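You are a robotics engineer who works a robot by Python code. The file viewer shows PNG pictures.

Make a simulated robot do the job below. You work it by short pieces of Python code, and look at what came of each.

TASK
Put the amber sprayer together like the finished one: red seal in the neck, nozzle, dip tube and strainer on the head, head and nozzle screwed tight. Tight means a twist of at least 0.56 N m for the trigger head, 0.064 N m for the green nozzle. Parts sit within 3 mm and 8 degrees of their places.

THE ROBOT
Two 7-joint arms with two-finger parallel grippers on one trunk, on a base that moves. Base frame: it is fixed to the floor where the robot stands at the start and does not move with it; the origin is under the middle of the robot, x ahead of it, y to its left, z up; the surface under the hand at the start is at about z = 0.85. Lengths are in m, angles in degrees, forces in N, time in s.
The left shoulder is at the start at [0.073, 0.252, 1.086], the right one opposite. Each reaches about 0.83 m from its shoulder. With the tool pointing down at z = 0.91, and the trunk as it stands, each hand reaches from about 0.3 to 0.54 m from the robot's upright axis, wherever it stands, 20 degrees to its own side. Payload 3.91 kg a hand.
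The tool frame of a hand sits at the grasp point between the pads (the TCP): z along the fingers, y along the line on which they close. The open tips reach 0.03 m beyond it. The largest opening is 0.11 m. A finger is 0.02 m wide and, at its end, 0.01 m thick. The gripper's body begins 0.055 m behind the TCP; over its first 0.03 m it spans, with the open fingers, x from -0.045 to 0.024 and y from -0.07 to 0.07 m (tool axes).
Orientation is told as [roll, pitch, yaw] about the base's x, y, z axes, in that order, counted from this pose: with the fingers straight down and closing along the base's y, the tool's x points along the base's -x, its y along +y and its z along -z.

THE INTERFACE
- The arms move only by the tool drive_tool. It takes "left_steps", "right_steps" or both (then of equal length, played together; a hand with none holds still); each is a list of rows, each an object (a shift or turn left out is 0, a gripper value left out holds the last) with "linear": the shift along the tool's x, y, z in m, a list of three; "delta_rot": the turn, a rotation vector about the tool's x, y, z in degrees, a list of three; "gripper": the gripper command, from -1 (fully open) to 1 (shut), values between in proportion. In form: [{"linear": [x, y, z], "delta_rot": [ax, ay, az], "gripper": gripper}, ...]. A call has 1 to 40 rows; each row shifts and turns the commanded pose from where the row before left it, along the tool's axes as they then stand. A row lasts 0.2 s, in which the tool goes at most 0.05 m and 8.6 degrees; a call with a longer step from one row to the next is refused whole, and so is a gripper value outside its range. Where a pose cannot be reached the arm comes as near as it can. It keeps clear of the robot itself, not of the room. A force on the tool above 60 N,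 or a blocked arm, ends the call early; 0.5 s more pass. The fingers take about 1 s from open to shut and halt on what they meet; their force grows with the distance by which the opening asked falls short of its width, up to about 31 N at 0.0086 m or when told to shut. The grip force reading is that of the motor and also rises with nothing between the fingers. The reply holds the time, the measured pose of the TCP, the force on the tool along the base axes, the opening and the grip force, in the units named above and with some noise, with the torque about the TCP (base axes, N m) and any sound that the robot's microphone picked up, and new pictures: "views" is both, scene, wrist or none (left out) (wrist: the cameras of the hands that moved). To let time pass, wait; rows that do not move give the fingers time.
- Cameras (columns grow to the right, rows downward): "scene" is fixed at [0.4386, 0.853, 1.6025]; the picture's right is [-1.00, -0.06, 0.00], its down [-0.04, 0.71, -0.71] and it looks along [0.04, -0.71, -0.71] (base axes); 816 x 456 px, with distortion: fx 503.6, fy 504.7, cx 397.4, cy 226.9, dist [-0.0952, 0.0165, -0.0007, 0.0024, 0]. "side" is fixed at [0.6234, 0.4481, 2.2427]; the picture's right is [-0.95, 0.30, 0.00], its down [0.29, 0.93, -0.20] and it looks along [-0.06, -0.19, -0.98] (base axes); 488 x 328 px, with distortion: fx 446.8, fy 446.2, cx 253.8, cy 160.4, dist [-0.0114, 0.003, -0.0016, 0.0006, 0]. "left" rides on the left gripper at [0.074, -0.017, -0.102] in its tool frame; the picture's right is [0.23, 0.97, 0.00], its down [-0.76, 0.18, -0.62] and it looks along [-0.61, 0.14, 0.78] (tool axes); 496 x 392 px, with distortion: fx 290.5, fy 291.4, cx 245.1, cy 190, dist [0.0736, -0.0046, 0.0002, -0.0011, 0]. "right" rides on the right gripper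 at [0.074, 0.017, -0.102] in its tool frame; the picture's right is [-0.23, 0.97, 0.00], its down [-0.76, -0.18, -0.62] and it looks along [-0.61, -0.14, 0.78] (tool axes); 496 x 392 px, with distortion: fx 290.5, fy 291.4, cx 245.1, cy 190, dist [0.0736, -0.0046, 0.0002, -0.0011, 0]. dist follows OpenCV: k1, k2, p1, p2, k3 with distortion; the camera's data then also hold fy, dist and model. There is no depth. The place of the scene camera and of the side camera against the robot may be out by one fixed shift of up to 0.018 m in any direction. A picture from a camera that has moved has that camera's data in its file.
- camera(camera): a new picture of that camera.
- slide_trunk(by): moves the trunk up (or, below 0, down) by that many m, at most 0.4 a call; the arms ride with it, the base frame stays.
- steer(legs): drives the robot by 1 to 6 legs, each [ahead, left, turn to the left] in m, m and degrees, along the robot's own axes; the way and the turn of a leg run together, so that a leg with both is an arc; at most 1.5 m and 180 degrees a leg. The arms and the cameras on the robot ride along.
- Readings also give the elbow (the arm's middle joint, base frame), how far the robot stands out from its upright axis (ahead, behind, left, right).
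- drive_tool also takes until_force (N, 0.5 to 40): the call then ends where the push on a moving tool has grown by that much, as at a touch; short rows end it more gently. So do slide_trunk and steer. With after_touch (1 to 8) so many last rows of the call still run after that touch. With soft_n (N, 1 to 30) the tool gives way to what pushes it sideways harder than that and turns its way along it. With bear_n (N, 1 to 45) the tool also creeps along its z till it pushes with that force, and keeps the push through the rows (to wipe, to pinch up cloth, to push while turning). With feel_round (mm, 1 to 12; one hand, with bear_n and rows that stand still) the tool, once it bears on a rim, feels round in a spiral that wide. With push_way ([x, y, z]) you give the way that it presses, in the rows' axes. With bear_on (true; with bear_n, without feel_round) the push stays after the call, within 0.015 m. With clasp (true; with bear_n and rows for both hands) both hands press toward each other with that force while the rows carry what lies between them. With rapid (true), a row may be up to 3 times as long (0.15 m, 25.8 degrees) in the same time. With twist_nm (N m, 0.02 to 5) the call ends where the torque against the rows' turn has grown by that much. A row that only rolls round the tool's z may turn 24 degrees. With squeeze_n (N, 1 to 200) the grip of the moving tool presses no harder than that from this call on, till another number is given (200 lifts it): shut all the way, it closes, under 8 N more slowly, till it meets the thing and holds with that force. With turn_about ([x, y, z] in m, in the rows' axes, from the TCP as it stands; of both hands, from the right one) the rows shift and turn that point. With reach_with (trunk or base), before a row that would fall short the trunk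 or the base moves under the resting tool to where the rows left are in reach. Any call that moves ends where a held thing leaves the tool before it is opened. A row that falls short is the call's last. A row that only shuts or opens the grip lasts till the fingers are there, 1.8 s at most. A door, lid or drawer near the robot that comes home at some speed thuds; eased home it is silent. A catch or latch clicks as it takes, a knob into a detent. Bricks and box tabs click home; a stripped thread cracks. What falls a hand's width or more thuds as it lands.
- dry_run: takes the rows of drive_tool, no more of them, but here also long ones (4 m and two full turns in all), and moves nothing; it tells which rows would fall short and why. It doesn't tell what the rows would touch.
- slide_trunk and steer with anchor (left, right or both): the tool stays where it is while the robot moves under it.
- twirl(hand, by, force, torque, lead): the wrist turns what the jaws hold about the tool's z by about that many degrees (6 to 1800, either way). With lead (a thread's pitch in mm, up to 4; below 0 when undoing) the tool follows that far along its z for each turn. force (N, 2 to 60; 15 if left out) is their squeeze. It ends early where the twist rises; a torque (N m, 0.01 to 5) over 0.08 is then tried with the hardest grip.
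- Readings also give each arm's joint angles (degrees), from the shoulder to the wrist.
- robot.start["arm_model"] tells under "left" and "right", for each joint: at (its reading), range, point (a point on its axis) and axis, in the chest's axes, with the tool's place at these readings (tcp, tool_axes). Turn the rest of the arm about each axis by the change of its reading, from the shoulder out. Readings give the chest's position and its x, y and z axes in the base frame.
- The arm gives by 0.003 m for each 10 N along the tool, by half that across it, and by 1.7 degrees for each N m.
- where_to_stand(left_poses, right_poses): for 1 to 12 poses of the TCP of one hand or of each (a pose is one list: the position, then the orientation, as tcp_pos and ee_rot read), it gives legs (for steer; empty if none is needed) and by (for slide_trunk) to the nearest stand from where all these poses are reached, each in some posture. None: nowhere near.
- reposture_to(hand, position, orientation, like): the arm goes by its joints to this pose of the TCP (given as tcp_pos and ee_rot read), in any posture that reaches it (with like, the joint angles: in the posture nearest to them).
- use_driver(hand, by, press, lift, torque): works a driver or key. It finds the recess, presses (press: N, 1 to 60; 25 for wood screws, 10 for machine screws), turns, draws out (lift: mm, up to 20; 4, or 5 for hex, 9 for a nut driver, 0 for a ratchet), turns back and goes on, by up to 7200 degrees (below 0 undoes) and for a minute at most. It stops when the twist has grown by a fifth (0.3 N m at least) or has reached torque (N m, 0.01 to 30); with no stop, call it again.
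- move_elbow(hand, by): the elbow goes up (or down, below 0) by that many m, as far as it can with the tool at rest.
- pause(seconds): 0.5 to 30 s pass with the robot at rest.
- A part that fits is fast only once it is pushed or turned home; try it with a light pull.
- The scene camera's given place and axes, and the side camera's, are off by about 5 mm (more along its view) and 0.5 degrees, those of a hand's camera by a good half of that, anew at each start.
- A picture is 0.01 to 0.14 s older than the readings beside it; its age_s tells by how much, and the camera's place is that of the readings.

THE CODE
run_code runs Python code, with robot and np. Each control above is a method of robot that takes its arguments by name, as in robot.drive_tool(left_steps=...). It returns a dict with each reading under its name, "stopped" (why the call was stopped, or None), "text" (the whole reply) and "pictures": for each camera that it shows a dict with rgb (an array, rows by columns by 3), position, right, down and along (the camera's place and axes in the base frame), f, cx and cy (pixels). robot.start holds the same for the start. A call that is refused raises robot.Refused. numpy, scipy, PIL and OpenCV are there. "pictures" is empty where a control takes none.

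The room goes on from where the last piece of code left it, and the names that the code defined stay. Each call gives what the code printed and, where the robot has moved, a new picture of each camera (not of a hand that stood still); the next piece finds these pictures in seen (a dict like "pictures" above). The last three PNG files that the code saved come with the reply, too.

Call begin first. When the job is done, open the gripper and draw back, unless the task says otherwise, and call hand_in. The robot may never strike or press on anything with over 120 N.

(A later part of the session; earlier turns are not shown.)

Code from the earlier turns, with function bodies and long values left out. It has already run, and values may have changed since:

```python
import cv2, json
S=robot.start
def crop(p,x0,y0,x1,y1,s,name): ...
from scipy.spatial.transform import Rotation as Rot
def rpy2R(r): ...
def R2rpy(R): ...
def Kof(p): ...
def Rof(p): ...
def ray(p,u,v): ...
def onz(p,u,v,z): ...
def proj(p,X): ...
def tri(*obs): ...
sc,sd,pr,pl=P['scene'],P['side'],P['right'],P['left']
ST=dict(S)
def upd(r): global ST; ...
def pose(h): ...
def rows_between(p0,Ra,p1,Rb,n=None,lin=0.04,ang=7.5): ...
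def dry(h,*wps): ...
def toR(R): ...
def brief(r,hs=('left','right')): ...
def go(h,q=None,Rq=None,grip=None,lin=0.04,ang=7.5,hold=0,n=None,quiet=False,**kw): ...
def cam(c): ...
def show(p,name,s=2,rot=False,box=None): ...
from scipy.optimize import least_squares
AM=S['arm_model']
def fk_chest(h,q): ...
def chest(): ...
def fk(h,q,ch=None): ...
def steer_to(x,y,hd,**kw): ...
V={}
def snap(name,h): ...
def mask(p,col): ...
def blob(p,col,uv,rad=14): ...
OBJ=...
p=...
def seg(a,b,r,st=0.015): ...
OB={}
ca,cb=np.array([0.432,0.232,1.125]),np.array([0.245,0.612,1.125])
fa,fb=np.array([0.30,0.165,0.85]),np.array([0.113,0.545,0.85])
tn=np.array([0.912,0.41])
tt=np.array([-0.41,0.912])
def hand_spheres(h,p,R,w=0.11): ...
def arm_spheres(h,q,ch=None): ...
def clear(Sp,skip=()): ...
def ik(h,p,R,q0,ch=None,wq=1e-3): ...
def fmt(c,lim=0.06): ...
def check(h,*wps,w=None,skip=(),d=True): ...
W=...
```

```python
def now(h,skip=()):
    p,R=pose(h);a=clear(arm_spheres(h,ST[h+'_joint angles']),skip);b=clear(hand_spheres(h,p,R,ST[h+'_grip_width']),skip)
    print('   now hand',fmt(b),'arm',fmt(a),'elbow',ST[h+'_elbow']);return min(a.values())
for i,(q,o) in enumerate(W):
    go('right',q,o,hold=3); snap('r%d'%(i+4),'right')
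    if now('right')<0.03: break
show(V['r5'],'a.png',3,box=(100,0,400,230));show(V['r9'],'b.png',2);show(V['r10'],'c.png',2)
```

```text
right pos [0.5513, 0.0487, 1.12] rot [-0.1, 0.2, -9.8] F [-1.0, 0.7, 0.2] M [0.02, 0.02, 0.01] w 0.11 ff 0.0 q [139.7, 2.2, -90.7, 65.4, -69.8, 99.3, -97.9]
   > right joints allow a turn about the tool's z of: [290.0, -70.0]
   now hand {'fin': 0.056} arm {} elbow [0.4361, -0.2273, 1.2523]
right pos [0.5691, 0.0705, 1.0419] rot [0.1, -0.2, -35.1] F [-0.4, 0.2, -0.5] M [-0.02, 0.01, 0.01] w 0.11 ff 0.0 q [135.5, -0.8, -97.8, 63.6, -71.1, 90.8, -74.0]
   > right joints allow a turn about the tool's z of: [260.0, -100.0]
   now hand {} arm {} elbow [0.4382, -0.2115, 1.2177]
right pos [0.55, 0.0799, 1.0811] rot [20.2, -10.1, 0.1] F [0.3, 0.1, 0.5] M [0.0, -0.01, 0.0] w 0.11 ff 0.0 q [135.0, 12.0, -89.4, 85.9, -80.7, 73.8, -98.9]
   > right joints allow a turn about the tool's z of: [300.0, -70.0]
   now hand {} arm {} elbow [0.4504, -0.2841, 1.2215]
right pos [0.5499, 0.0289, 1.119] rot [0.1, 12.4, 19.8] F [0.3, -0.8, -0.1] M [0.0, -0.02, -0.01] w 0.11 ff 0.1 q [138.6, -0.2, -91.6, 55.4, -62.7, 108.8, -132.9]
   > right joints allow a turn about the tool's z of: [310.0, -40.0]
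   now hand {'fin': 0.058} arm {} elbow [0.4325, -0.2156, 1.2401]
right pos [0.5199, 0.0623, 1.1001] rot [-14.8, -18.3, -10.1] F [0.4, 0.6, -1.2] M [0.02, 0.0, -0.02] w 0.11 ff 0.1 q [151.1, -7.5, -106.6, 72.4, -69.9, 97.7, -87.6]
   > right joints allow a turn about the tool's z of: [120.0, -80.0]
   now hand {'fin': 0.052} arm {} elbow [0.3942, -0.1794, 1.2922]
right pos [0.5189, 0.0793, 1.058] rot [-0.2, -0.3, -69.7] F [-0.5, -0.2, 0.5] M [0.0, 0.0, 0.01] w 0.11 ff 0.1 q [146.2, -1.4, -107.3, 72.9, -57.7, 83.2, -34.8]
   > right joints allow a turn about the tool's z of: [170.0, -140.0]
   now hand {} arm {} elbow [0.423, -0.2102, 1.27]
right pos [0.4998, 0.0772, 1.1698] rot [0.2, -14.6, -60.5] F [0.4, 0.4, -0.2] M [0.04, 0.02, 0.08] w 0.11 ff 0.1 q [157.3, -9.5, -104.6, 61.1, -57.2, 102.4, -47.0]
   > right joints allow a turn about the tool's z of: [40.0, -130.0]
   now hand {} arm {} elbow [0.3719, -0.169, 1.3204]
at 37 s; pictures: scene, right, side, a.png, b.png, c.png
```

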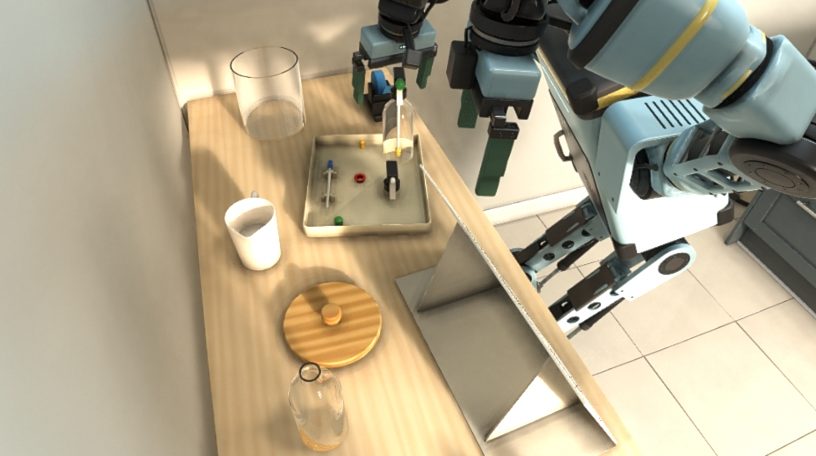

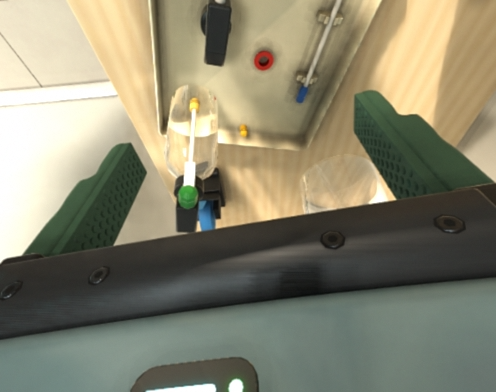

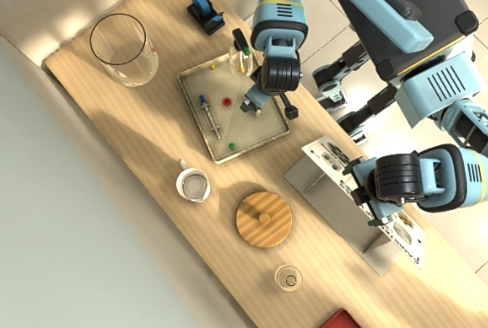

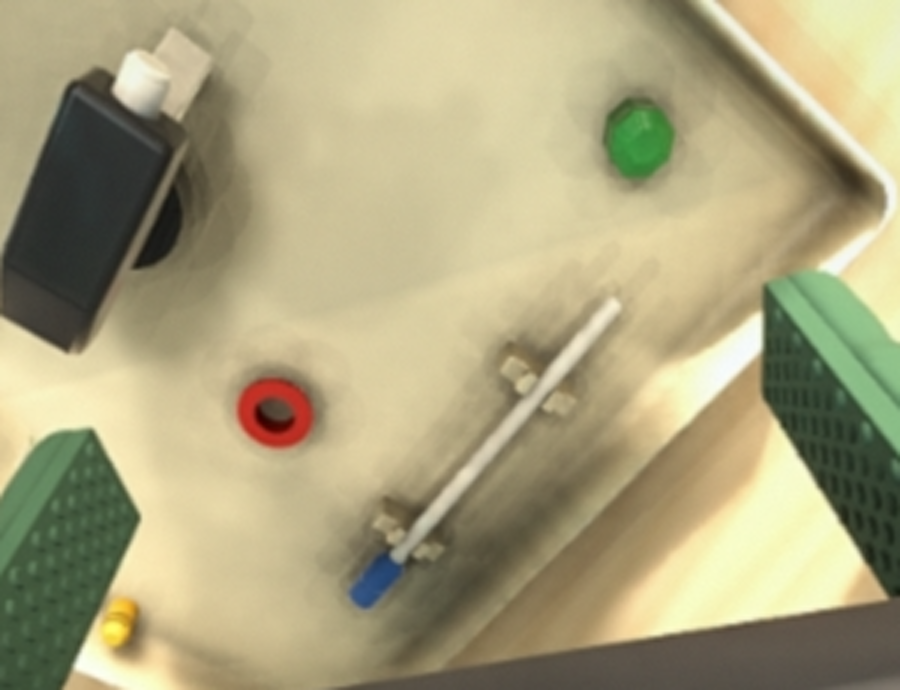

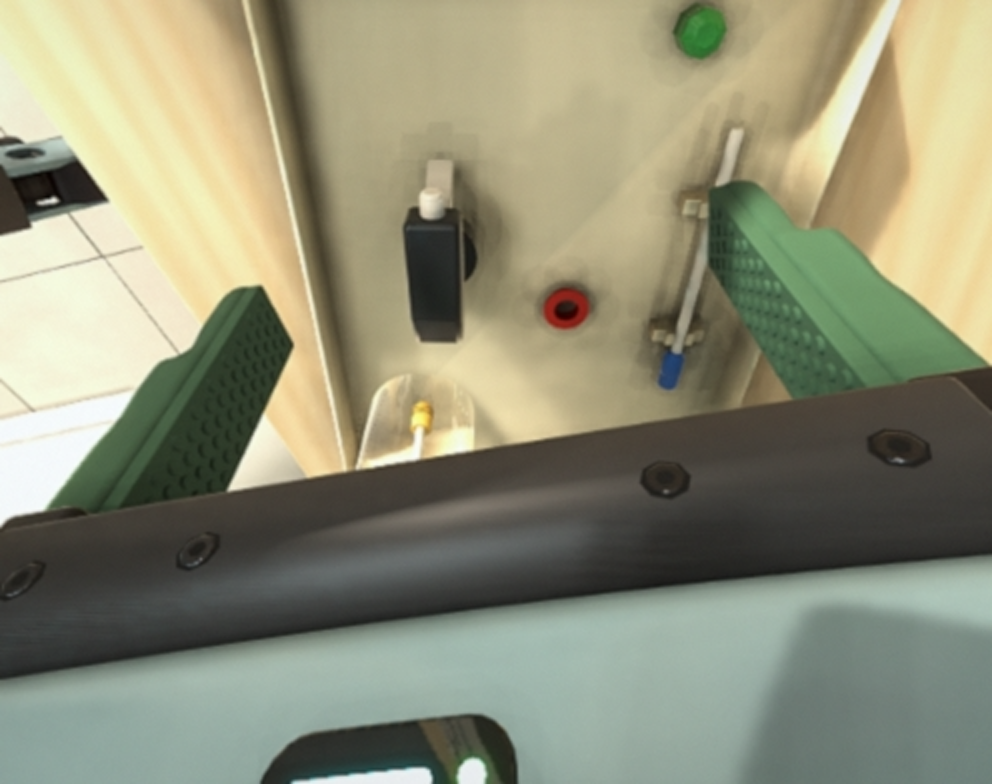

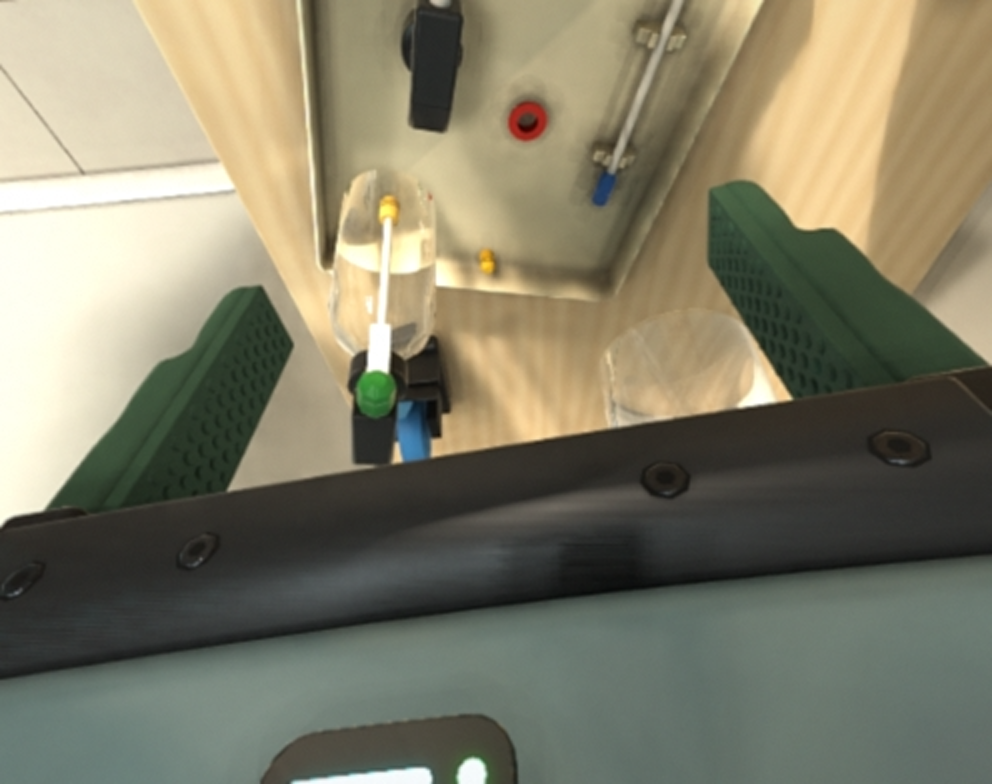

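```python
CAL={'left':np.zeros(6),'right':np.zeros(6)}
def cc(p,d=None):
    # corrected camera; d = [shift in camera axes (m), rotvec in camera axes (rad)]
    d=CAL[p['hand']] if d is None else d
    Rc=Rof(p).T; U,_,Vt=np.linalg.svd(Rc);Rc=U@Vt
    o=dict(p);o['position']=np.array(p['position'])+Rc@d[:3];Rn=Rc@Rot.from_rotvec(d[3:]).as_matrix()
    o['right'],o['down'],o['along']=Rn.T;return o
XO=dict(seal=[0.579,-0.031,0.862],nozzle=[0.607,0.114,0.865],strainer=[0.587,-0.157,0.862],blue=[0.652,-0.062,0.868])
def visible(h,uv):
    u,v=uv
    if h=='left': u=495-u
    if not(12<u<484 and v>12): return False
    if v>250-u*0.135-14: return False
    return True
def collect(h,names=None):
    obs=[]
    for n,p in V.items():
        if p['hand']!=h or (names and n not in names):continue
        for k,X in XO.items():
            uv=proj(cc(p),X)
            if visible(h,uv):
                b=blob(p,OBJ[k][0],uv,24)
                if b is not None: obs.append((n,k,b))
    return obs
def bundle(obs,hands,free=True):
    ks=sorted(set(o[1] for o in obs))
    def un(x): return {h:x[6*i:6*i+6] for i,h in enumerate(hands)},{k:x[6*len(hands)+3*i:6*len(hands)+3*i+3] for i,k in enumerate(ks)}
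    def f(x):
        c,X=un(x);r=[(proj(cc(V[n],c.get(V[n]['hand'])),X[k])-b)/0.5 for n,k,b in obs]
        return np.r_[np.concatenate(r),np.concatenate([np.r_[c[h][:3]/0.003,c[h][3:]/0.006] for h in hands])]
    s=least_squares(f,np.r_[np.concatenate([CAL[h] for h in hands]),np.concatenate([XO[k] for k in ks])],loss='soft_l1',x_scale=0.001)
    c,X=un(s.x);res=s.fun[:2*len(obs)].reshape(-1,2)*0.5
    cov=np.linalg.inv(s.jac.T@s.jac);print('sd',np.sqrt(np.diag(cov))*1000)
    return c,X,res
obsR=collect('right')
c,X,res=bundle(obsR,['right'])
print(c,X)
for o,r in zip(obsR,res): print(o[0],o[1],o[2].round(1),r.round(1))
```

```text
sd [0.9763 1.0389 0.6243 2.3655 2.3224 2.367  0.8166 0.8304 1.6288 0.6658
 0.4262 2.1781 0.5129 0.6109 1.4966 0.802  1.25   1.6755]
{'right': array([ 0.0028,  0.0025,  0.002 , -0.0048,  0.0029, -0.0058])} {'blue': array([ 0.6546, -0.0579,  0.8731]), 'nozzle': array([0.6099, 0.1159, 0.8681]), 'seal': array([ 0.5828, -0.0288,  0.8626]), 'strainer': array([ 0.5926, -0.1547,  0.8644])}
r0 seal [246.5 112. ] [0.2 0.1]
r0 nozzle [328.8 121.8] [ 0.1 -1. ]
r0 blue [234.5 151.5] [0.2 0. ]
r1 seal [214.4 103.5] [-1.1  1. ]
r1 nozzle [317.6 100.5] [-0.9  1.7]
r1 strainer [135.3 126.8] [-0.7  1.4]
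r1 blue [209.1 152.9] [-0.9  1.2]
r2 seal [167.   28.1] [ 0.3 -0.2]
r2 nozzle [253.5 109.5] [0.2 0.4]
r2 blue [122.6  68.8] [ 0.2 -0. ]
r3 seal [248.4  62. ] [-0.5  0.5]
r3 strainer [204.2 135.7] [-0.2  0.1]
r3 blue [275.6 113.1] [-0.6  0.7]
rs seal [231.  127.3] [-0.1 -0.3]
rs nozzle [317.5 126.5] [-0.1 -1.1]
rs strainer [164.6 145.8] [-0.2  0.4]
rs blue [225.5 167.3] [-0.2 -0.1]
r4 seal [195.4  89.2] [-0.2 -0.6]
r4 nozzle [317.5  64.4] [-0.4 -1.2]
r4 strainer [115.8 131.3] [-0.4 -0.3]
r4 blue [201.3 148.6] [-0.3 -0.5]
r5 seal [191.2 137. ] [ 0.1 -0.6]
r5 nozzle [313.5  46.8] [-0.2 -0.5]
r5 strainer [140.  206.9] [-0.2 -0.5]
r5 blue [224.9 193. ] [-0.  -0.6]
r6 seal [52.2 93.1] [-0.1  0.4]
r6 nozzle [209.   74.7] [0.1 0.9]
r6 blue [ 68.5 167.6] [0.1 0.2]
r7 seal [203.  107.7] [0.6 0.1]
r7 nozzle [312.9 145.7] [0.1 0.2]
r7 strainer [100.  100.4] [1. 0.]
r7 blue [176.8 161.3] [ 0.4 -0.4]
r8 seal [232.1  36.2] [0.1 0.2]
r8 strainer [154.1  75.9] [0.1 0.1]
r8 blue [237.7  98.3] [0.2 0.1]
r9 seal [282.7 153.7] [-0.1  0.2]
r9 nozzle [350.9  15.9] [0.5 0.1]
r9 blue [334.9 184.4] [0.1 0.2]
r10 seal [263.3  60. ] [ 1.4 -0.4]
r10 strainer [243.5 130.3] [ 1.4 -0.2]
r10 blue [301.5  94. ] [ 1.6 -0.4]
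at 37 s; pictures: none, as the robot has not moved
```

```python
CAL['right']=c['right'];XO.update(X)
check('right',([0.44,-0.08,1.25],[0,-25,0]))
go('right',[0.44,-0.08,1.25],[0,-25,0]);now('right')
r=upd(robot.slide_trunk(by=0.06));print(r['text'])
```

```text
to [ 0.44 -0.08  1.25] hand {} arm {} q [166.  27. -88. 107. -67.  99. -92.] err 0.0 0.0 elbow [ 0.35 -0.38  1.35]
  dry: right hand would fall short: row 3, 4 (row 3: the arm would meet the robot's body; short by 0.012 m and 4.0 degrees; the last pose is in reach with the trunk moved by 0.05 m; with reach_with the robot looks for a place from which the rows are in reach)
right pos [0.461, -0.0254, 1.2239] rot [1.4, -21.4, -20.4] F [0.8, 0.3, 0.1] M [0.0, 0.02, 0.0] w 0.11 ff 0.0 q [151.1, 13.8, -78.3, 95.3, -76.1, 111.8, -69.4]
   > right hand out of reach, approached as far as the arm can: row 7 (row 7: the arm would meet the robot's body; short by 0.02 m and 7.0 degrees)
   > right joints allow a turn about the tool's z of: [0.0, -100.0]
   now hand {} arm {} elbow [0.4079, -0.3029, 1.3127]
t: 41.0
left_tcp_pos: [0.3847, 0.4055, 1.3504]
left_ee_rot: [0.0, -4.7, 7.1]
left_force: [0.8, 0.1, 0.8]
left_moment: [0.01, -0.02, -0.02]
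left_grip_width: 0.1098
left_finger_force: 0.0
left_joint angles: [9.9, 134.1, 35.6, 84.0, 131.9, -104.2, 19.3]
left_elbow: [0.0852, 0.4428, 1.4227]
right_tcp_pos: [0.4635, -0.027, 1.2837]
right_ee_rot: [1.3, -21.7, -20.4]
right_force: [0.5, 0.4, 0.6]
right_moment: [-0.04, 0.0, -0.03]
right_grip_width: 0.11
right_finger_force: 0.0
right_joint angles: [139.7, 12.7, -75.0, 93.0, -81.7, 114.8, -71.4]
right_elbow: [0.4035, -0.2974, 1.3516]
trunk travel left (down, up): [-0.446, 0.068]
robot x, y, heading: [0.0291, -0.0453, 7.6]
stands out: [0.48, 0.28, 0.557, 0.362]
chest position: [0.0601, -0.0415, 1.1938]
chest axes: [[0.9237, 0.123, -0.3627], [-0.1321, 0.9912, -0.0001], [0.3595, 0.048, 0.9319]]
at 41 s; pictures: scene, right, left, side
```

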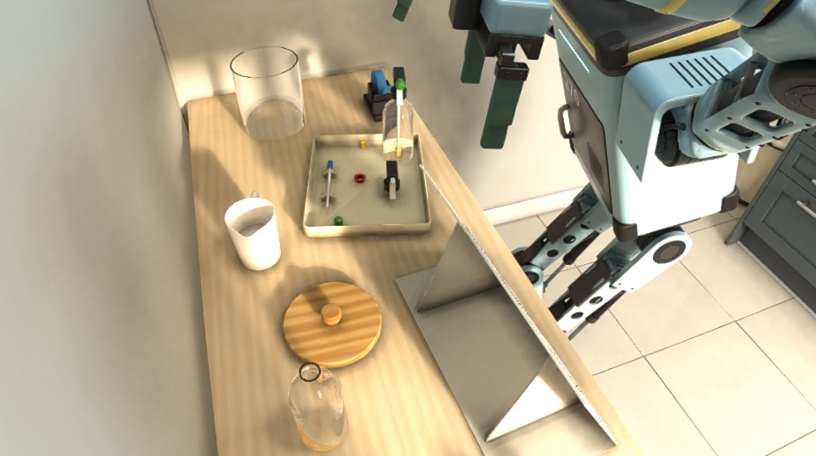

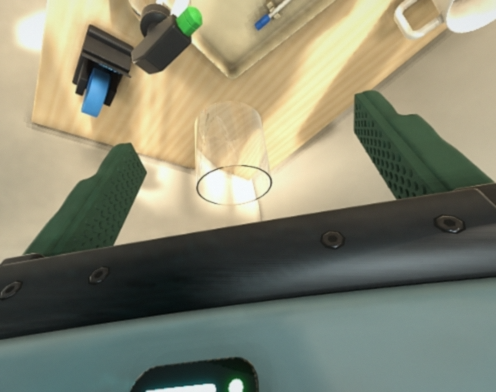

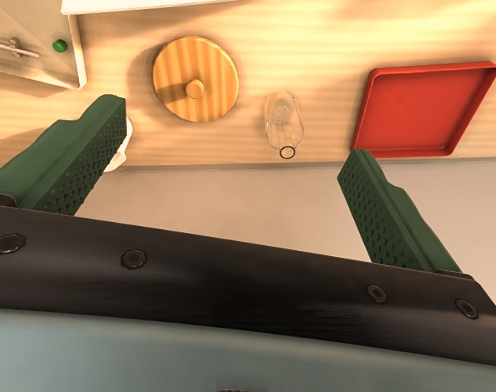

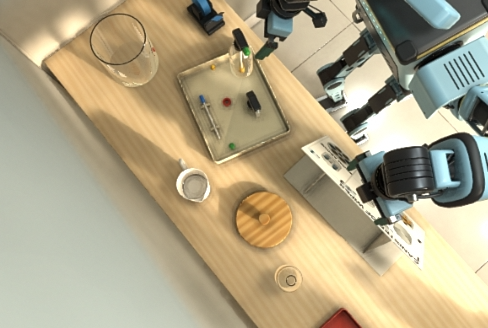

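```python
snap('l1','left')
r=steer_to(0.10,-0.18,0)
now('left');now('right')
W=[([0.50,0.17,1.24],[0,0,0]),([0.55,0.10,1.18],[0,0,-40]),([0.56,0.08,1.10],[0,0,10]),([0.57,0.06,1.04],[0,0,-30]),([0.60,0.04,1.0],[0,0,-60]),([0.60,0.03,1.0],[-15,-10,-10])]
check('left',*W)
```

```text
t: 43.6
left_tcp_pos: [0.5084, 0.2193, 1.3513]
left_ee_rot: [0.0, -4.8, -0.3]
left_force: [-0.3, -0.2, -0.2]
left_moment: [-0.02, 0.0, 0.01]
left_grip_width: 0.1098
left_finger_force: 0.1
left_joint angles: [10.1, 134.0, 35.6, 84.2, 131.8, -104.2, 19.4]
left_elbow: [0.2189, 0.2979, 1.4211]
right_tcp_pos: [0.5309, -0.2185, 1.2848]
right_ee_rot: [1.5, -21.9, -27.9]
right_force: [-0.1, -0.1, -0.3]
right_moment: [-0.01, 0.0, -0.01]
right_grip_width: 0.11
right_finger_force: 0.1
right_joint angles: [139.8, 12.7, -74.9, 93.0, -81.6, 114.9, -71.4]
right_elbow: [0.4351, -0.4786, 1.3535]
trunk travel left (down, up): [-0.446, 0.068]
robot x, y, heading: [0.0982, -0.1823, 0.4]
stands out: [0.479, 0.28, 0.558, 0.361]
chest position: [0.1291, -0.1814, 1.1945]
chest axes: [[0.9323, 0.0015, -0.3616], [-0.0019, 1.0, -0.0006], [0.3616, 0.0012, 0.9323]]
   now hand {} arm {} elbow [0.2189, 0.2979, 1.4211]
   now hand {} arm {} elbow [0.4351, -0.4786, 1.3535]
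  to [0.5  0.17 1.24] hand {} arm {} q [  7. 131.  33. 105. 131. -91.  32.] err 0.0 0.0 elbow [0.23 0.31 1.4 ]
  to [0.55 0.1  1.18] hand {} arm {} q [-11. 137.  43. 104. 128. -82.   1.] err 0.0 0.0 elbow [0.3  0.28 1.39]
  to [0.56 0.08 1.1 ] hand {} arm {} q [-13. 145.  32. 108. 129. -64.  50.] err 0.0 0.0 elbow [0.33 0.25 1.41]
  to [0.57 0.06 1.04] hand {'fin': 0.059} arm {} q [-25. 145.  37. 108. 120. -61.  18.] err 0.0 0.0 elbow [0.37 0.25 1.37]
  to [0.6  0.04 1.  ] hand {'head': 0.051} arm {} q [-36. 147.  44. 101. 115. -62. -10.] err 0.0 0.0 elbow [0.4  0.24 1.33]
  to [0.6  0.03 1.  ] hand {'head': 0.057} arm {} q [-33. 140.  39. 107. 120. -43.  32.] err 0.0 0.0 elbow [0.38 0.27 1.33]
  dry: every row is in reach
at 44 s; pictures: scene, right, left, side
```

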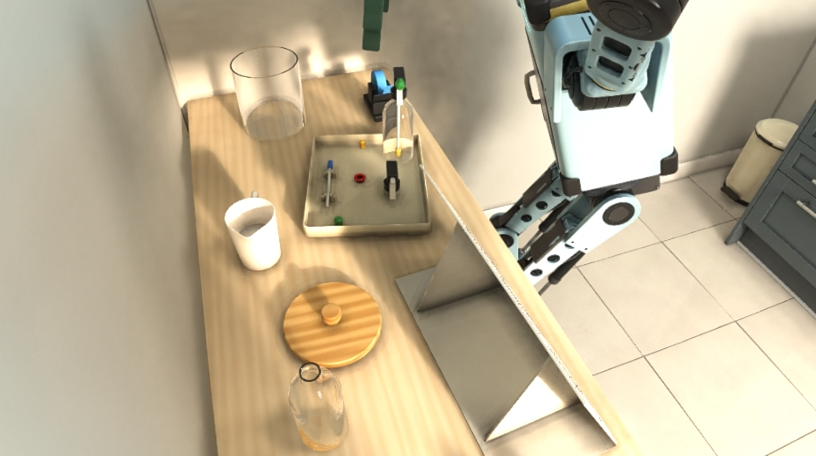

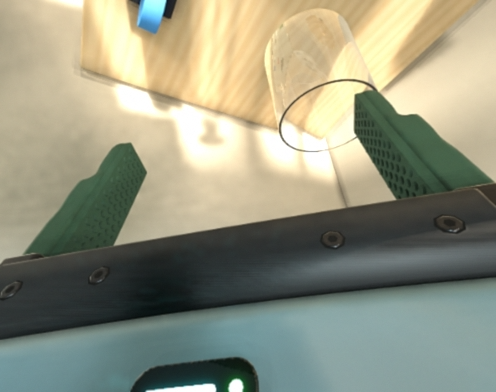

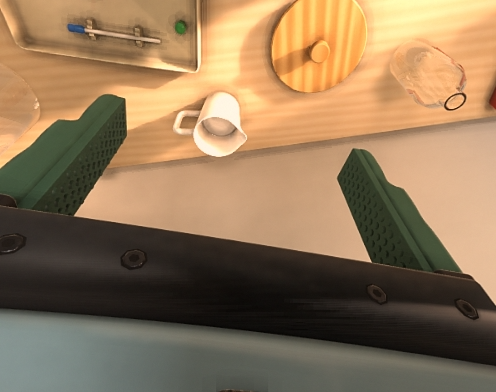

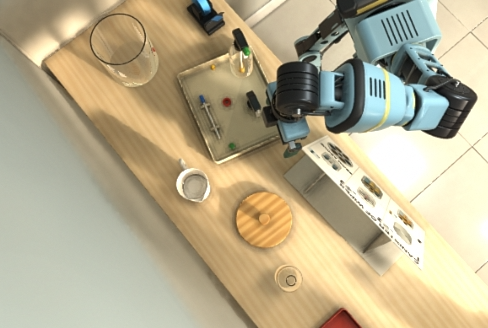

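```python
snap('l2','left')
for i,(q,o) in enumerate(W):
    go('left',q,o,hold=3); snap('l%d'%(i+3),'left')
    if now('left')<0.03: break
show(V['l6'],'a.png',2);show(V['l7'],'b.png',2);show(V['l8'],'c.png',2)
```

```text
left pos [0.5007, 0.1703, 1.2384] rot [0.1, -0.3, -0.2] F [-0.6, 0.3, 0.0] M [-0.02, -0.02, 0.02] w 0.1098 ff 0.0 q [7.2, 130.2, 32.5, 105.0, 130.7, -91.2, 31.9]
   > left joints allow a turn about the tool's z of: [210.0, -150.0]
   now hand {} arm {} elbow [0.2291, 0.3155, 1.4038]
left pos [0.55, 0.0988, 1.1804] rot [-0.3, 0.4, -39.9] F [0.7, 0.2, 0.4] M [0.02, 0.02, 0.0] w 0.1098 ff 0.0 q [-10.7, 137.1, 43.0, 103.7, 128.1, -82.3, 0.8]
   > left joints allow a turn about the tool's z of: [180.0, -180.0]
   now hand {} arm {} elbow [0.3047, 0.2853, 1.3967]
left pos [0.5621, 0.0812, 1.1016] rot [-0.2, -0.2, 10.1] F [0.6, -0.1, -0.2] M [0.01, 0.03, -0.02] w 0.1098 ff 0.1 q [-21.4, 136.8, 45.1, 108.0, 119.5, -73.4, 57.1]
   > left joints allow a turn about the tool's z of: [230.0, -120.0]
   now hand {} arm {} elbow [0.338, 0.2844, 1.3614]
left pos [0.5672, 0.0599, 1.0393] rot [-0.1, -0.1, -29.9] F [1.3, -0.2, 0.2] M [-0.01, 0.02, 0.0] w 0.1098 ff 0.1 q [-31.8, 138.5, 48.1, 108.7, 112.4, -68.4, 22.8]
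   > left joints allow a turn about the tool's z of: [200.0, -150.0]
   now hand {'fin': 0.058} arm {} elbow [0.3714, 0.2754, 1.3322]
left pos [0.6015, 0.0402, 1.0001] rot [0.1, 0.2, -59.9] F [0.1, 0.5, -0.1] M [0.0, -0.03, 0.0] w 0.1098 ff 0.1 q [-41.1, 142.1, 54.1, 101.4, 108.1, -68.9, -6.7]
   > left joints allow a turn about the tool's z of: [160.0, -180.0]
   now hand {'head': 0.052} arm {} elbow [0.4043, 0.2555, 1.2929]
left pos [0.599, 0.0297, 0.9997] rot [-14.8, -10.1, -10.0] F [0.5, 0.4, 0.8] M [-0.03, 0.03, 0.01] w 0.1098 ff 0.0 q [-38.9, 134.2, 50.8, 107.8, 110.6, -50.9, 37.8]
   > left joints allow a turn about the tool's z of: [210.0, -140.0]
   now hand {} arm {} elbow [0.3761, 0.295, 1.2881]
at 55 s; pictures: scene, left, side, a.png, b.png, c.png
```

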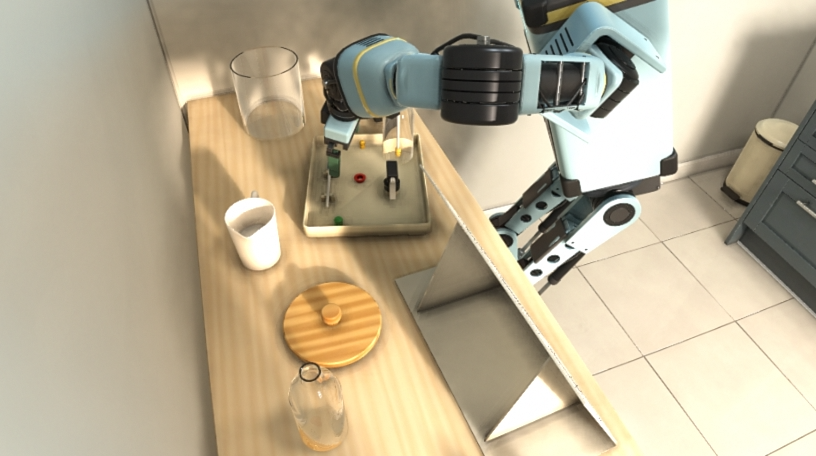

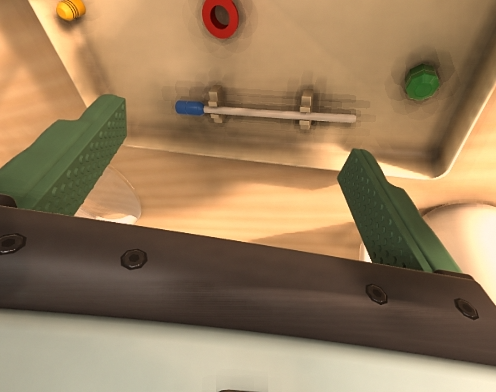

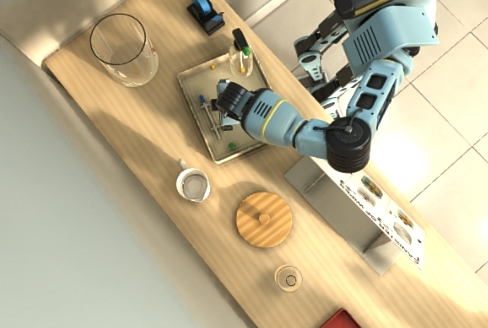

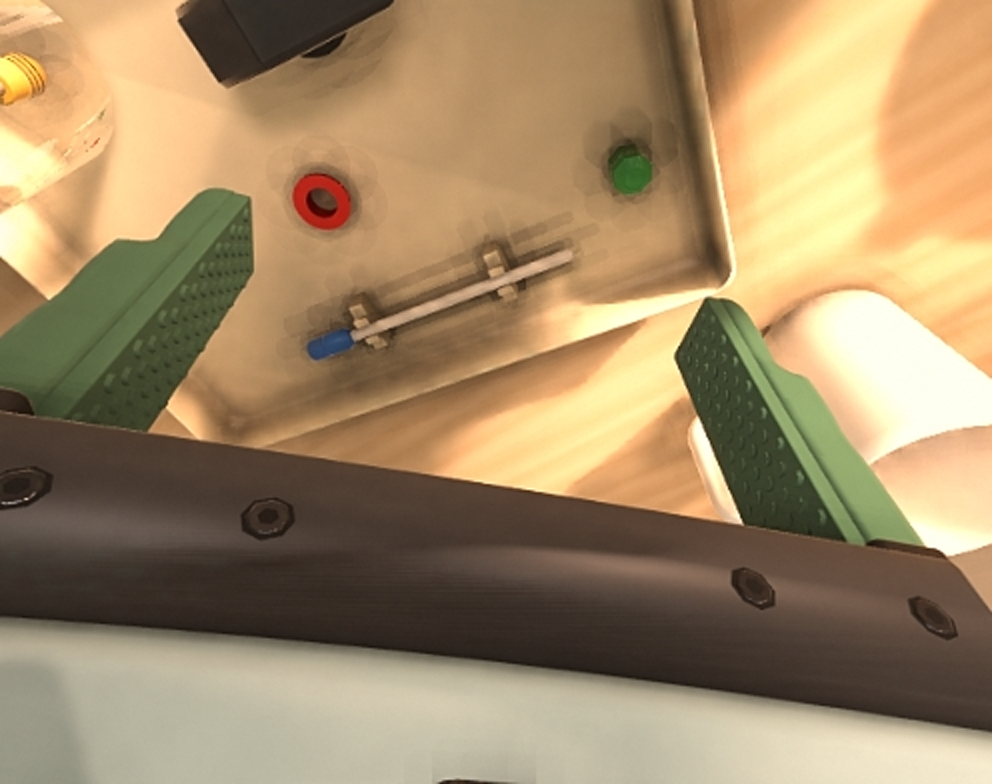

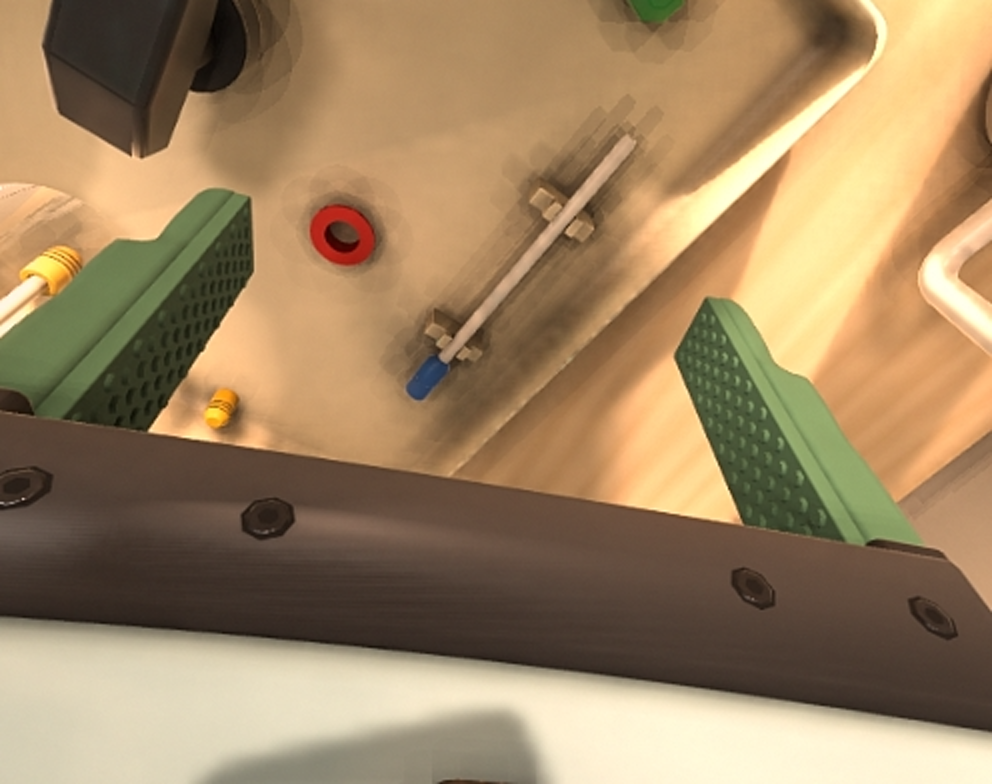

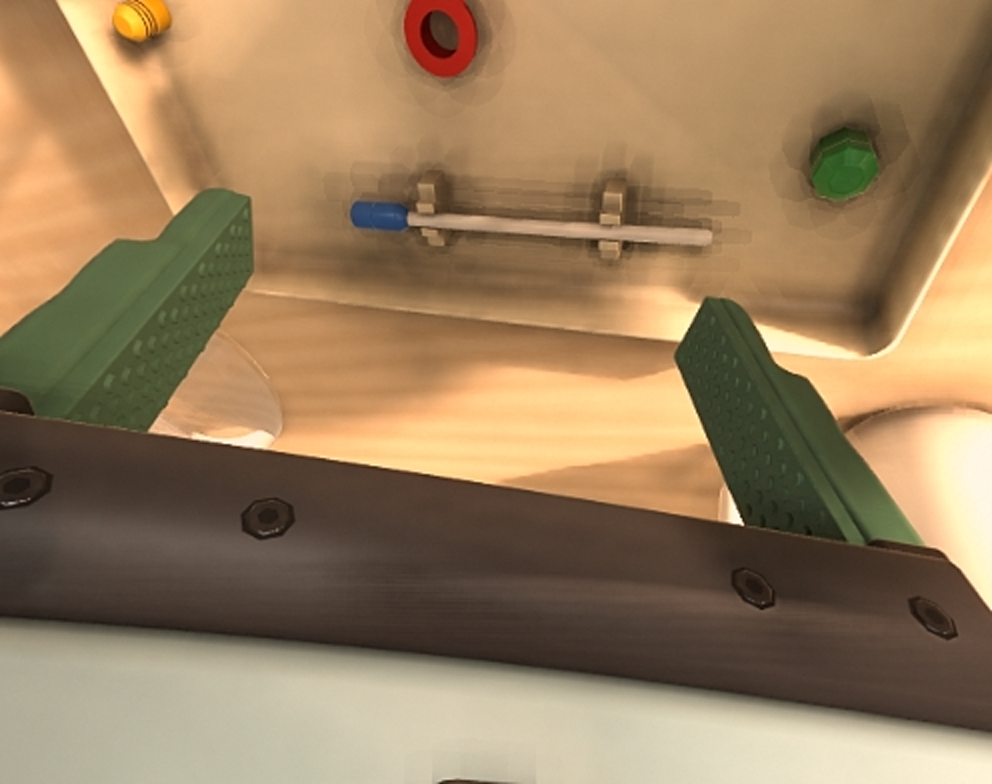

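```python
obsL=collect('left')
for o in obsL: print(o[0],o[1],o[2].round(1),proj(V[o[0]],XO[o[1]]).round(1))
crop(V['l7'],0,110,140,230,7,'a.png')
crop(V['l8'],40,0,260,130,4.5,'b.png')
```

```text
l0 nozzle [41.9 57.2] [43.9 61.5]
ls nozzle [19.4 94.6] [22.1 97.9]
l1 nozzle [58.1 46.3] [60.7 50.7]
l2 nozzle [179.3  27.8] [180.5  32.3]
l2 blue [75.9 28.1] [78.3 33. ]
l3 seal [97.9 40.4] [100.6  45.1]
l3 nozzle [195.5  84.4] [197.1  88.4]
l3 blue [80.  86.9] [82.8 90.7]
l4 seal [175.9  95.8] [177.3 100. ]
l4 nozzle [275.5  67.6] [275.5  72.3]
l4 blue [186.1 146.6] [187.3 149.7]
l5 seal [133.2  11.9] [134.7  17.3]
l5 nozzle [256.4  97.1] [255.4 101.8]
l5 blue [90.5 71. ] [93.3 76.8]
l6 seal [160.4 100.3] [162.8 105. ]
l6 nozzle [315.4  86.4] [314.1  91.6]
l6 blue [165.6 171.9] [166.6 174.9]
l7 seal [170.8 117. ] [175.3 121.9]
l7 blue [213.5 188.4] [216.1 191.3]
l8 seal [220.5  18.5] [220.7  24.2]
l8 nozzle [422.5  84.5] [415.7  90.8]
l8 strainer [69.5  8.6] [75.7 17.9]
l8 blue [189.7 107.9] [190.9 112.5]
at 55 s; pictures: a.png, b.png
```

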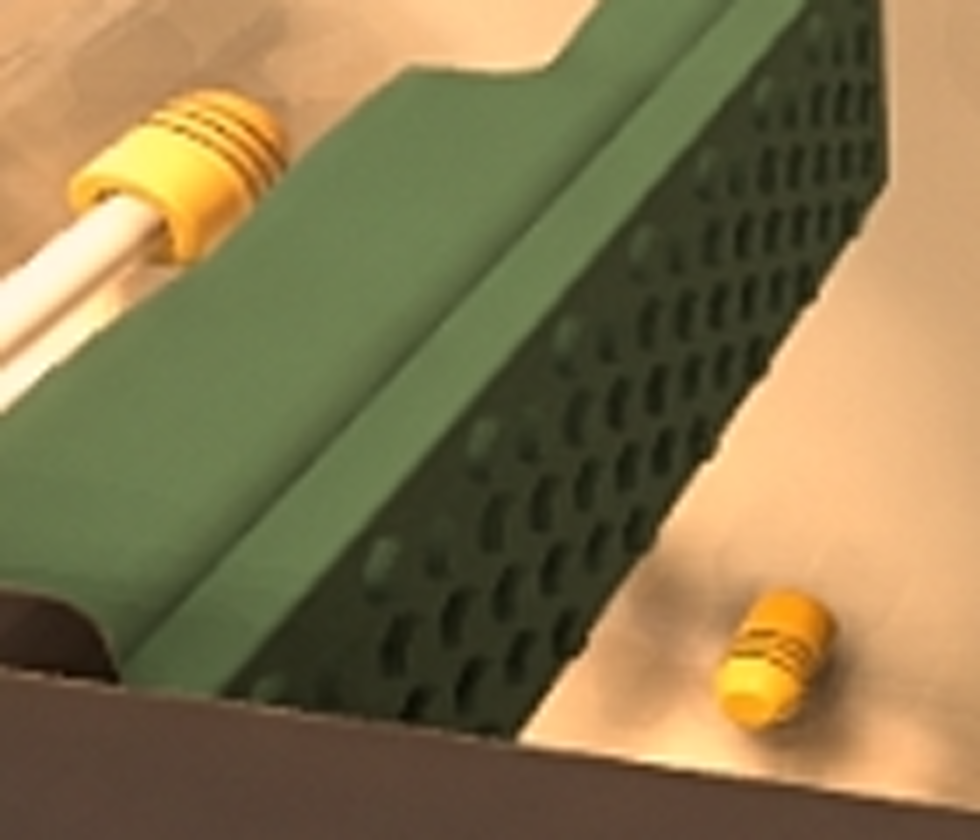

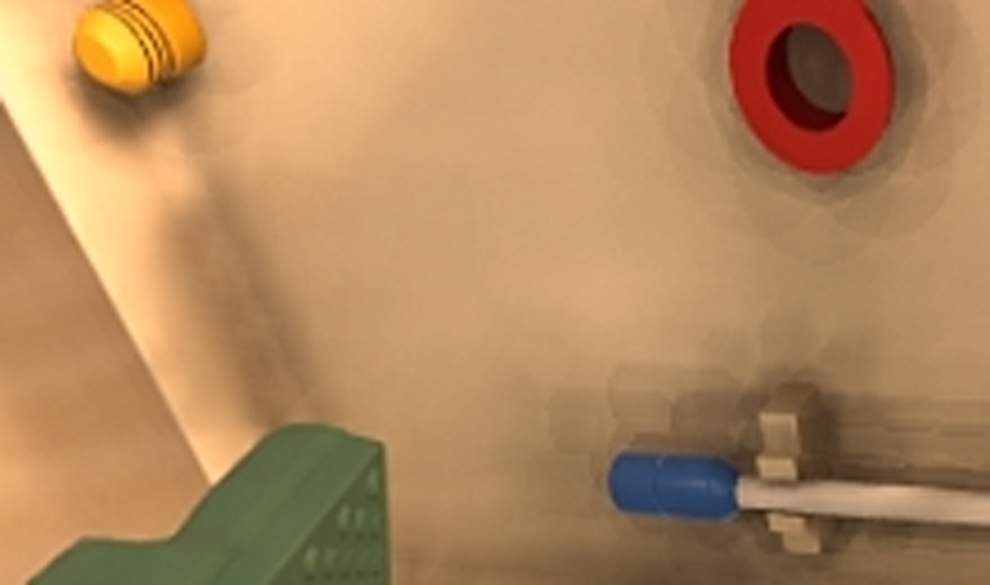

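```python
obsL=[o for o in obsL if not(o[0]=='l8' and o[1]=='strainer')]
obsL+=[('l7','strainer',np.array([110.7,204.0])),('l8','strainer',np.array([70.8,8.3]))]
c,X,res=bundle(obsR+obsL,['left','right'])
print(c,X)
for o,r in list(zip(obsR+obsL,res))[len(obsR):]: print(o[0],o[1],r.round(1),end='; ')
print(np.sqrt((res[:len(obsR)]**2).mean()),np.sqrt((res[len(obsR):]**2).mean()))
CAL.update(c);XO.update(X)
W=[([0.60,0.04,1.0],[0,0,-70]),([0.59,0.0,0.94],[-10,-30,-90]),([0.62,0.04,1.02],[0,-45,-115])]
check('left',*W)
```

```text
sd [0.5815 0.7358 0.803  1.7477 1.594  1.6699 0.9256 0.9189 0.5457 2.1596
 2.0793 2.0392 0.7319 0.6584 1.3042 0.4563 0.3248 1.1396 0.526  0.5236
 1.3243 0.661  1.2073 1.4988]
{'left': array([ 0.0002,  0.0005,  0.0058, -0.0043,  0.0011, -0.0016]), 'right': array([ 0.0014,  0.0015,  0.0024, -0.0048,  0.0058, -0.0036])} {'blue': array([ 0.6535, -0.0574,  0.8728]), 'nozzle': array([0.6093, 0.1163, 0.8669]), 'seal': array([ 0.582 , -0.0281,  0.8629]), 'strainer': array([ 0.5911, -0.1532,  0.865 ])}
l0 nozzle [-0.7 -0.1]; ls nozzle [-0.3 -0.7]; l1 nozzle [0.2 0. ]; l2 nozzle [ 0.4 -0. ]; l2 blue [-0.1  0. ]; l3 seal [ 0.4 -0.2]; l3 nozzle [1.  0.3]; l3 blue [ 0.4 -0.2]; l4 seal [0.  0.4]; l4 nozzle [0.3 0.3]; l4 blue [-0.1  0.2]; l5 seal [-0.7 -1.3]; l5 nozzle [-0.6  0.6]; l5 blue [-0.2  0.5]; l6 seal [ 0.3 -0. ]; l6 nozzle [0.1 0. ]; l6 blue [-0.8 -0. ]; l7 seal [1.9 0.2]; l7 blue [1.1 0.1]; l8 seal [-0.2 -2.6]; l8 nozzle [-0.9 -0.2]; l8 blue [-0.  -0.2]; l7 strainer [0.6 0.1]; l8 strainer [-0.1  0.5]; 0.6291018897136772 0.6562522743761644
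  to [0.6  0.04 1.  ] hand {'head': 0.049, 'fin': 0.058} arm {} q [-42. 142.  55. 102. 108. -69. -16.] err 0.0 0.0 elbow [0.4  0.26 1.29]
  to [0.59 0.   0.94] hand {'head': 0.002, 'table': 0.052, 'fin': 0.059} arm {'card': 0.014} q [-55. 137.  56.  94. 134. -55. -64.] err 0.0 0.0 elbow [0.41 0.28 1.23]
  to [0.62 0.04 1.02] hand {'head': 0.027, 'jug': 0.033} arm {'card': 0.016} q [-57. 135.  67.  78. 147. -77. -96.] err 0.0 0.0 elbow [0.4  0.29 1.22]
  dry: every row is in reach
at 55 s; pictures: scene, side
```

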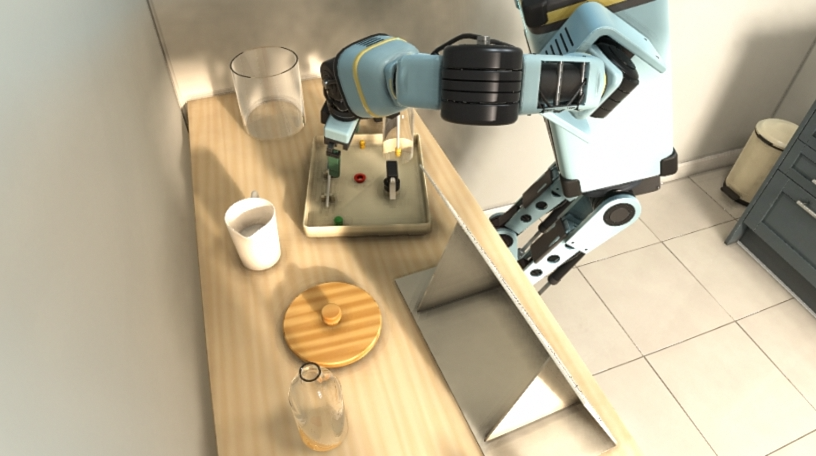

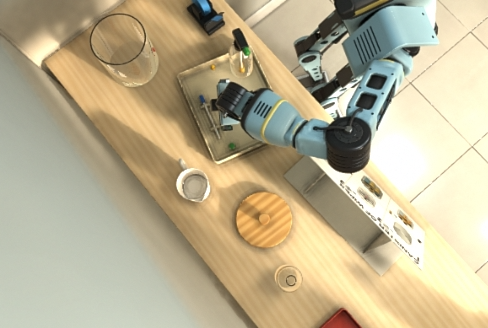

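```python
go('left',[0.56,0.08,1.12],[0,0,-10]);go('left',[0.52,0.06,1.22],[0,-10,-10])
r=steer_to(-0.12,-0.18,0)
W=[([0.33,0.0,1.15],[0,-40,-25]),([0.385,-0.07,1.06],[0,-52,-25]),([0.385,-0.07,0.96],[0,-55,-25]),([0.385,0.03,0.935],[0,-52,-15])]
check('left',*W)
```

```text
left pos [0.5611, 0.0811, 1.1212] rot [-0.3, 0.1, -10.3] F [-0.9, 0.6, 0.6] M [-0.01, 0.02, -0.01] w 0.1098 ff 0.1 q [-22.7, 134.7, 51.6, 106.6, 119.0, -79.7, 37.4]
   > left joints allow a turn about the tool's z of: [210.0, -140.0]
left pos [0.5198, 0.0622, 1.2195] rot [0.3, -9.9, -10.0] F [0.3, -0.3, -0.2] M [-0.02, 0.01, -0.02] w 0.1098 ff 0.0 q [-8.2, 132.3, 57.0, 112.6, 122.5, -84.1, 44.0]
   > left joints allow a turn about the tool's z of: [220.0, -140.0]
t: 59.5
left_tcp_pos: [0.3014, 0.0654, 1.2208]
left_ee_rot: [0.3, -9.9, -10.0]
left_force: [-0.9, 0.0, 0.4]
left_moment: [0.0, -0.02, 0.03]
left_grip_width: 0.1098
left_finger_force: 0.0
left_joint angles: [-8.3, 132.3, 57.0, 112.5, 122.5, -84.1, 44.0]
left_elbow: [0.0681, 0.3004, 1.3818]
right_tcp_pos: [0.3133, -0.2159, 1.2844]
right_ee_rot: [1.6, -21.8, -27.9]
right_force: [-1.2, -0.2, 1.0]
right_moment: [0.03, -0.03, 0.0]
right_grip_width: 0.11
right_finger_force: 0.1
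right_joint angles: [141.1, 12.4, -74.3, 92.4, -81.3, 115.6, -71.6]
right_elbow: [0.2205, -0.4731, 1.3513]
trunk travel left (down, up): [-0.44, 0.074]
robot x, y, heading: [-0.1198, -0.1817, 0.2]
stands out: [0.478, 0.28, 0.558, 0.361]
chest position: [-0.0871, -0.1792, 1.1887]
chest axes: [[0.9272, 0.0016, -0.3746], [-0.0017, 1.0, 0.0001], [0.3746, 0.0006, 0.9272]]
  to [0.33 0.   1.15] hand {} arm {} q [-17. 127.  56. 133.  84. -52.  58.] err 0.0 0.0 elbow [0.08 0.32 1.34]
  to [ 0.385 -0.07   1.06 ] hand {'fin': 0.058} arm {} q [-38. 141.  56. 129.  39. -49.  91.] err 0.0 0.0 elbow [0.18 0.27 1.3 ]
  to [ 0.385 -0.07   0.96 ] hand {'head': 0.051} arm {} q [-53. 143.  50. 127.  13. -52. 105.] err 0.0 0.0 elbow [0.21 0.25 1.23]
  to [0.385 0.03  0.935] hand {'head': 0.043} arm {} q [-52. 131.  44. 128.  11. -51. 104.] err 0.0 0.0 elbow [0.16 0.31 1.22]
  dry: every row is in reach
at 59 s; pictures: scene, right, left, side
```

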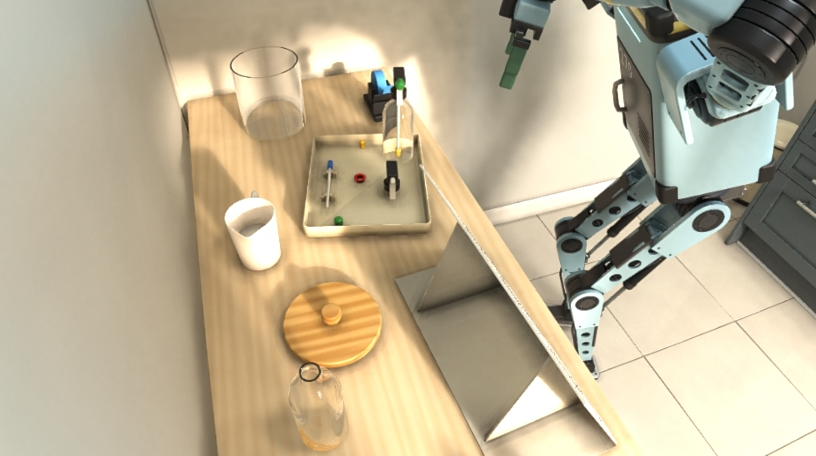

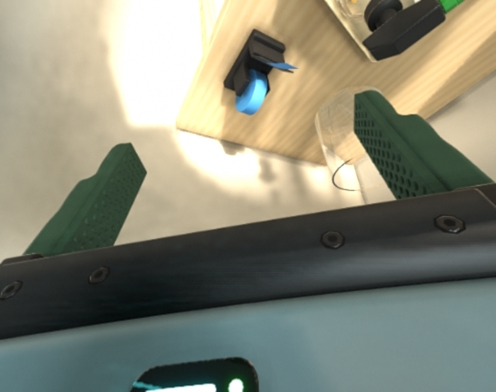

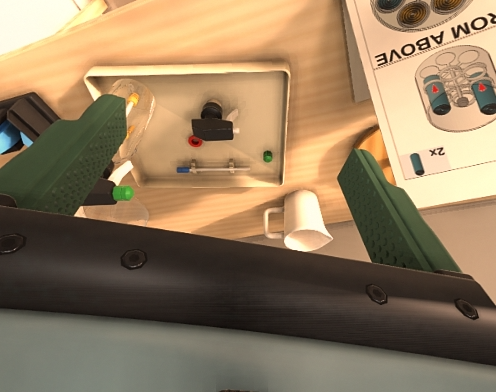

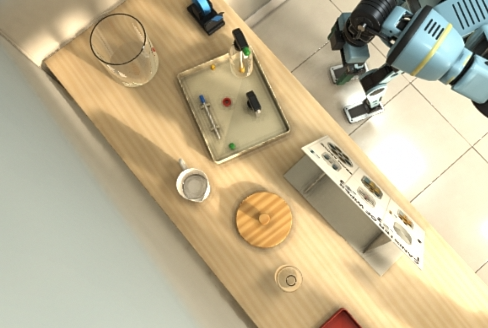

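```python
def safe(h,q,o,lim=0.02,skip=(),**kw):
    t=dry(h,(q,o))
    if 'every row' not in t: print('NOT MOVED',t);raise RuntimeError('reach')
    r=go(h,q,o,**kw)
    if now(h,skip)<lim: raise RuntimeError('arm near')
    if r['stopped']: raise RuntimeError('stopped')
    return r
snap('l9','left')
W=[([0.33,0.0,1.15],[0,-40,-20]),([0.39,-0.105,1.07],[0,-62,-12]),([0.39,-0.10,0.95],[0,-52,-12]),([0.39,0.02,0.95],[0,-52,-10])]
check('left',*W)
for i,(q,o) in enumerate(W):
    safe('left',q,o,hold=3); snap('l%d'%(i+10),'left')
show(V['l11'],'a.png',4,True,box=(120,0,370,230));show(V['l12'],'b.png',4,True,box=(120,0,370,230));show(V['l13'],'c.png',4,True,box=(120,0,370,230))
```

```text
to [0.33 0.   1.15] hand {} arm {} q [-16. 129.  56. 134.  82. -55.  65.] err 0.0 0.0 elbow [0.09 0.32 1.35]
  to [ 0.39  -0.105  1.07 ] hand {'fin': 0.046} arm {} q [-57. 147.  74. 129.  27. -78.  99.] err 0.0 0.0 elbow [0.22 0.23 1.23]
  to [ 0.39 -0.1   0.95] hand {'fin': 0.055} arm {} q [-66. 147.  66. 123.  23. -67. 100.] err 0.003 3.2 elbow [0.23 0.23 1.18]
  to [0.39 0.02 0.95] hand {'head': 0.047, 'fin': 0.049} arm {} q [-62. 129.  60. 128.  19. -60.  96.] err 0.0 0.0 elbow [0.16 0.32 1.19]
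  dry: left hand would fall short: row 6 (row 6: joint 1, 2 at its end (1 is at the shoulder); short by 0.058 m and 4.0 degrees; another posture of the arm reaches the last pose; with reach_with the robot looks for a place from which the rows are in reach)
left pos [0.3298, 0.0013, 1.1499] rot [-0.1, -40.2, -20.0] F [0.3, -0.2, 0.5] M [0.0, -0.01, -0.03] w 0.1098 ff 0.1 q [-14.9, 130.3, 51.9, 134.0, 80.5, -51.6, 67.0]
   > left joints allow a turn about the tool's z of: [240.0, -100.0]
   now hand {} arm {} elbow [0.0791, 0.3115, 1.3656]
left pos [0.3914, -0.1069, 1.0691] rot [-0.2, -61.8, -11.7] F [0.9, 0.8, 1.0] M [0.0, 0.0, -0.03] w 0.1098 ff 0.1 q [-63.8, 146.8, 78.5, 128.2, 25.2, -79.3, 95.1]
   > left joints allow a turn about the tool's z of: [260.0, -80.0]
   now hand {'fin': 0.044} arm {} elbow [0.22, 0.2326, 1.2118]
NOT MOVED left hand would fall short: row 1, 2 (row 1: joint 1, 2 at its end (1 is at the shoulder); short by 0.01 m and 1.0 degrees; another posture of the arm reaches the last pose; with reach_with the robot looks for a place from which the rows are in reach)
Traceback (most recent call last):
  File "code22", line 13, in <module>
    safe('left',q,o,hold=3); snap('l%d'%(i+10),'left')
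    ~~~~^^^^^^^^^^^^^^^^^^^
  File "code22", line 4, in safe
    if 'every row' not in t: print('NOT MOVED',t);raise RuntimeError('reach')
                                                  ^^^^^^^^^^^^^^^^^^^^^^^^^^^
RuntimeError: reach
at 63 s; pictures: scene, left, side
```

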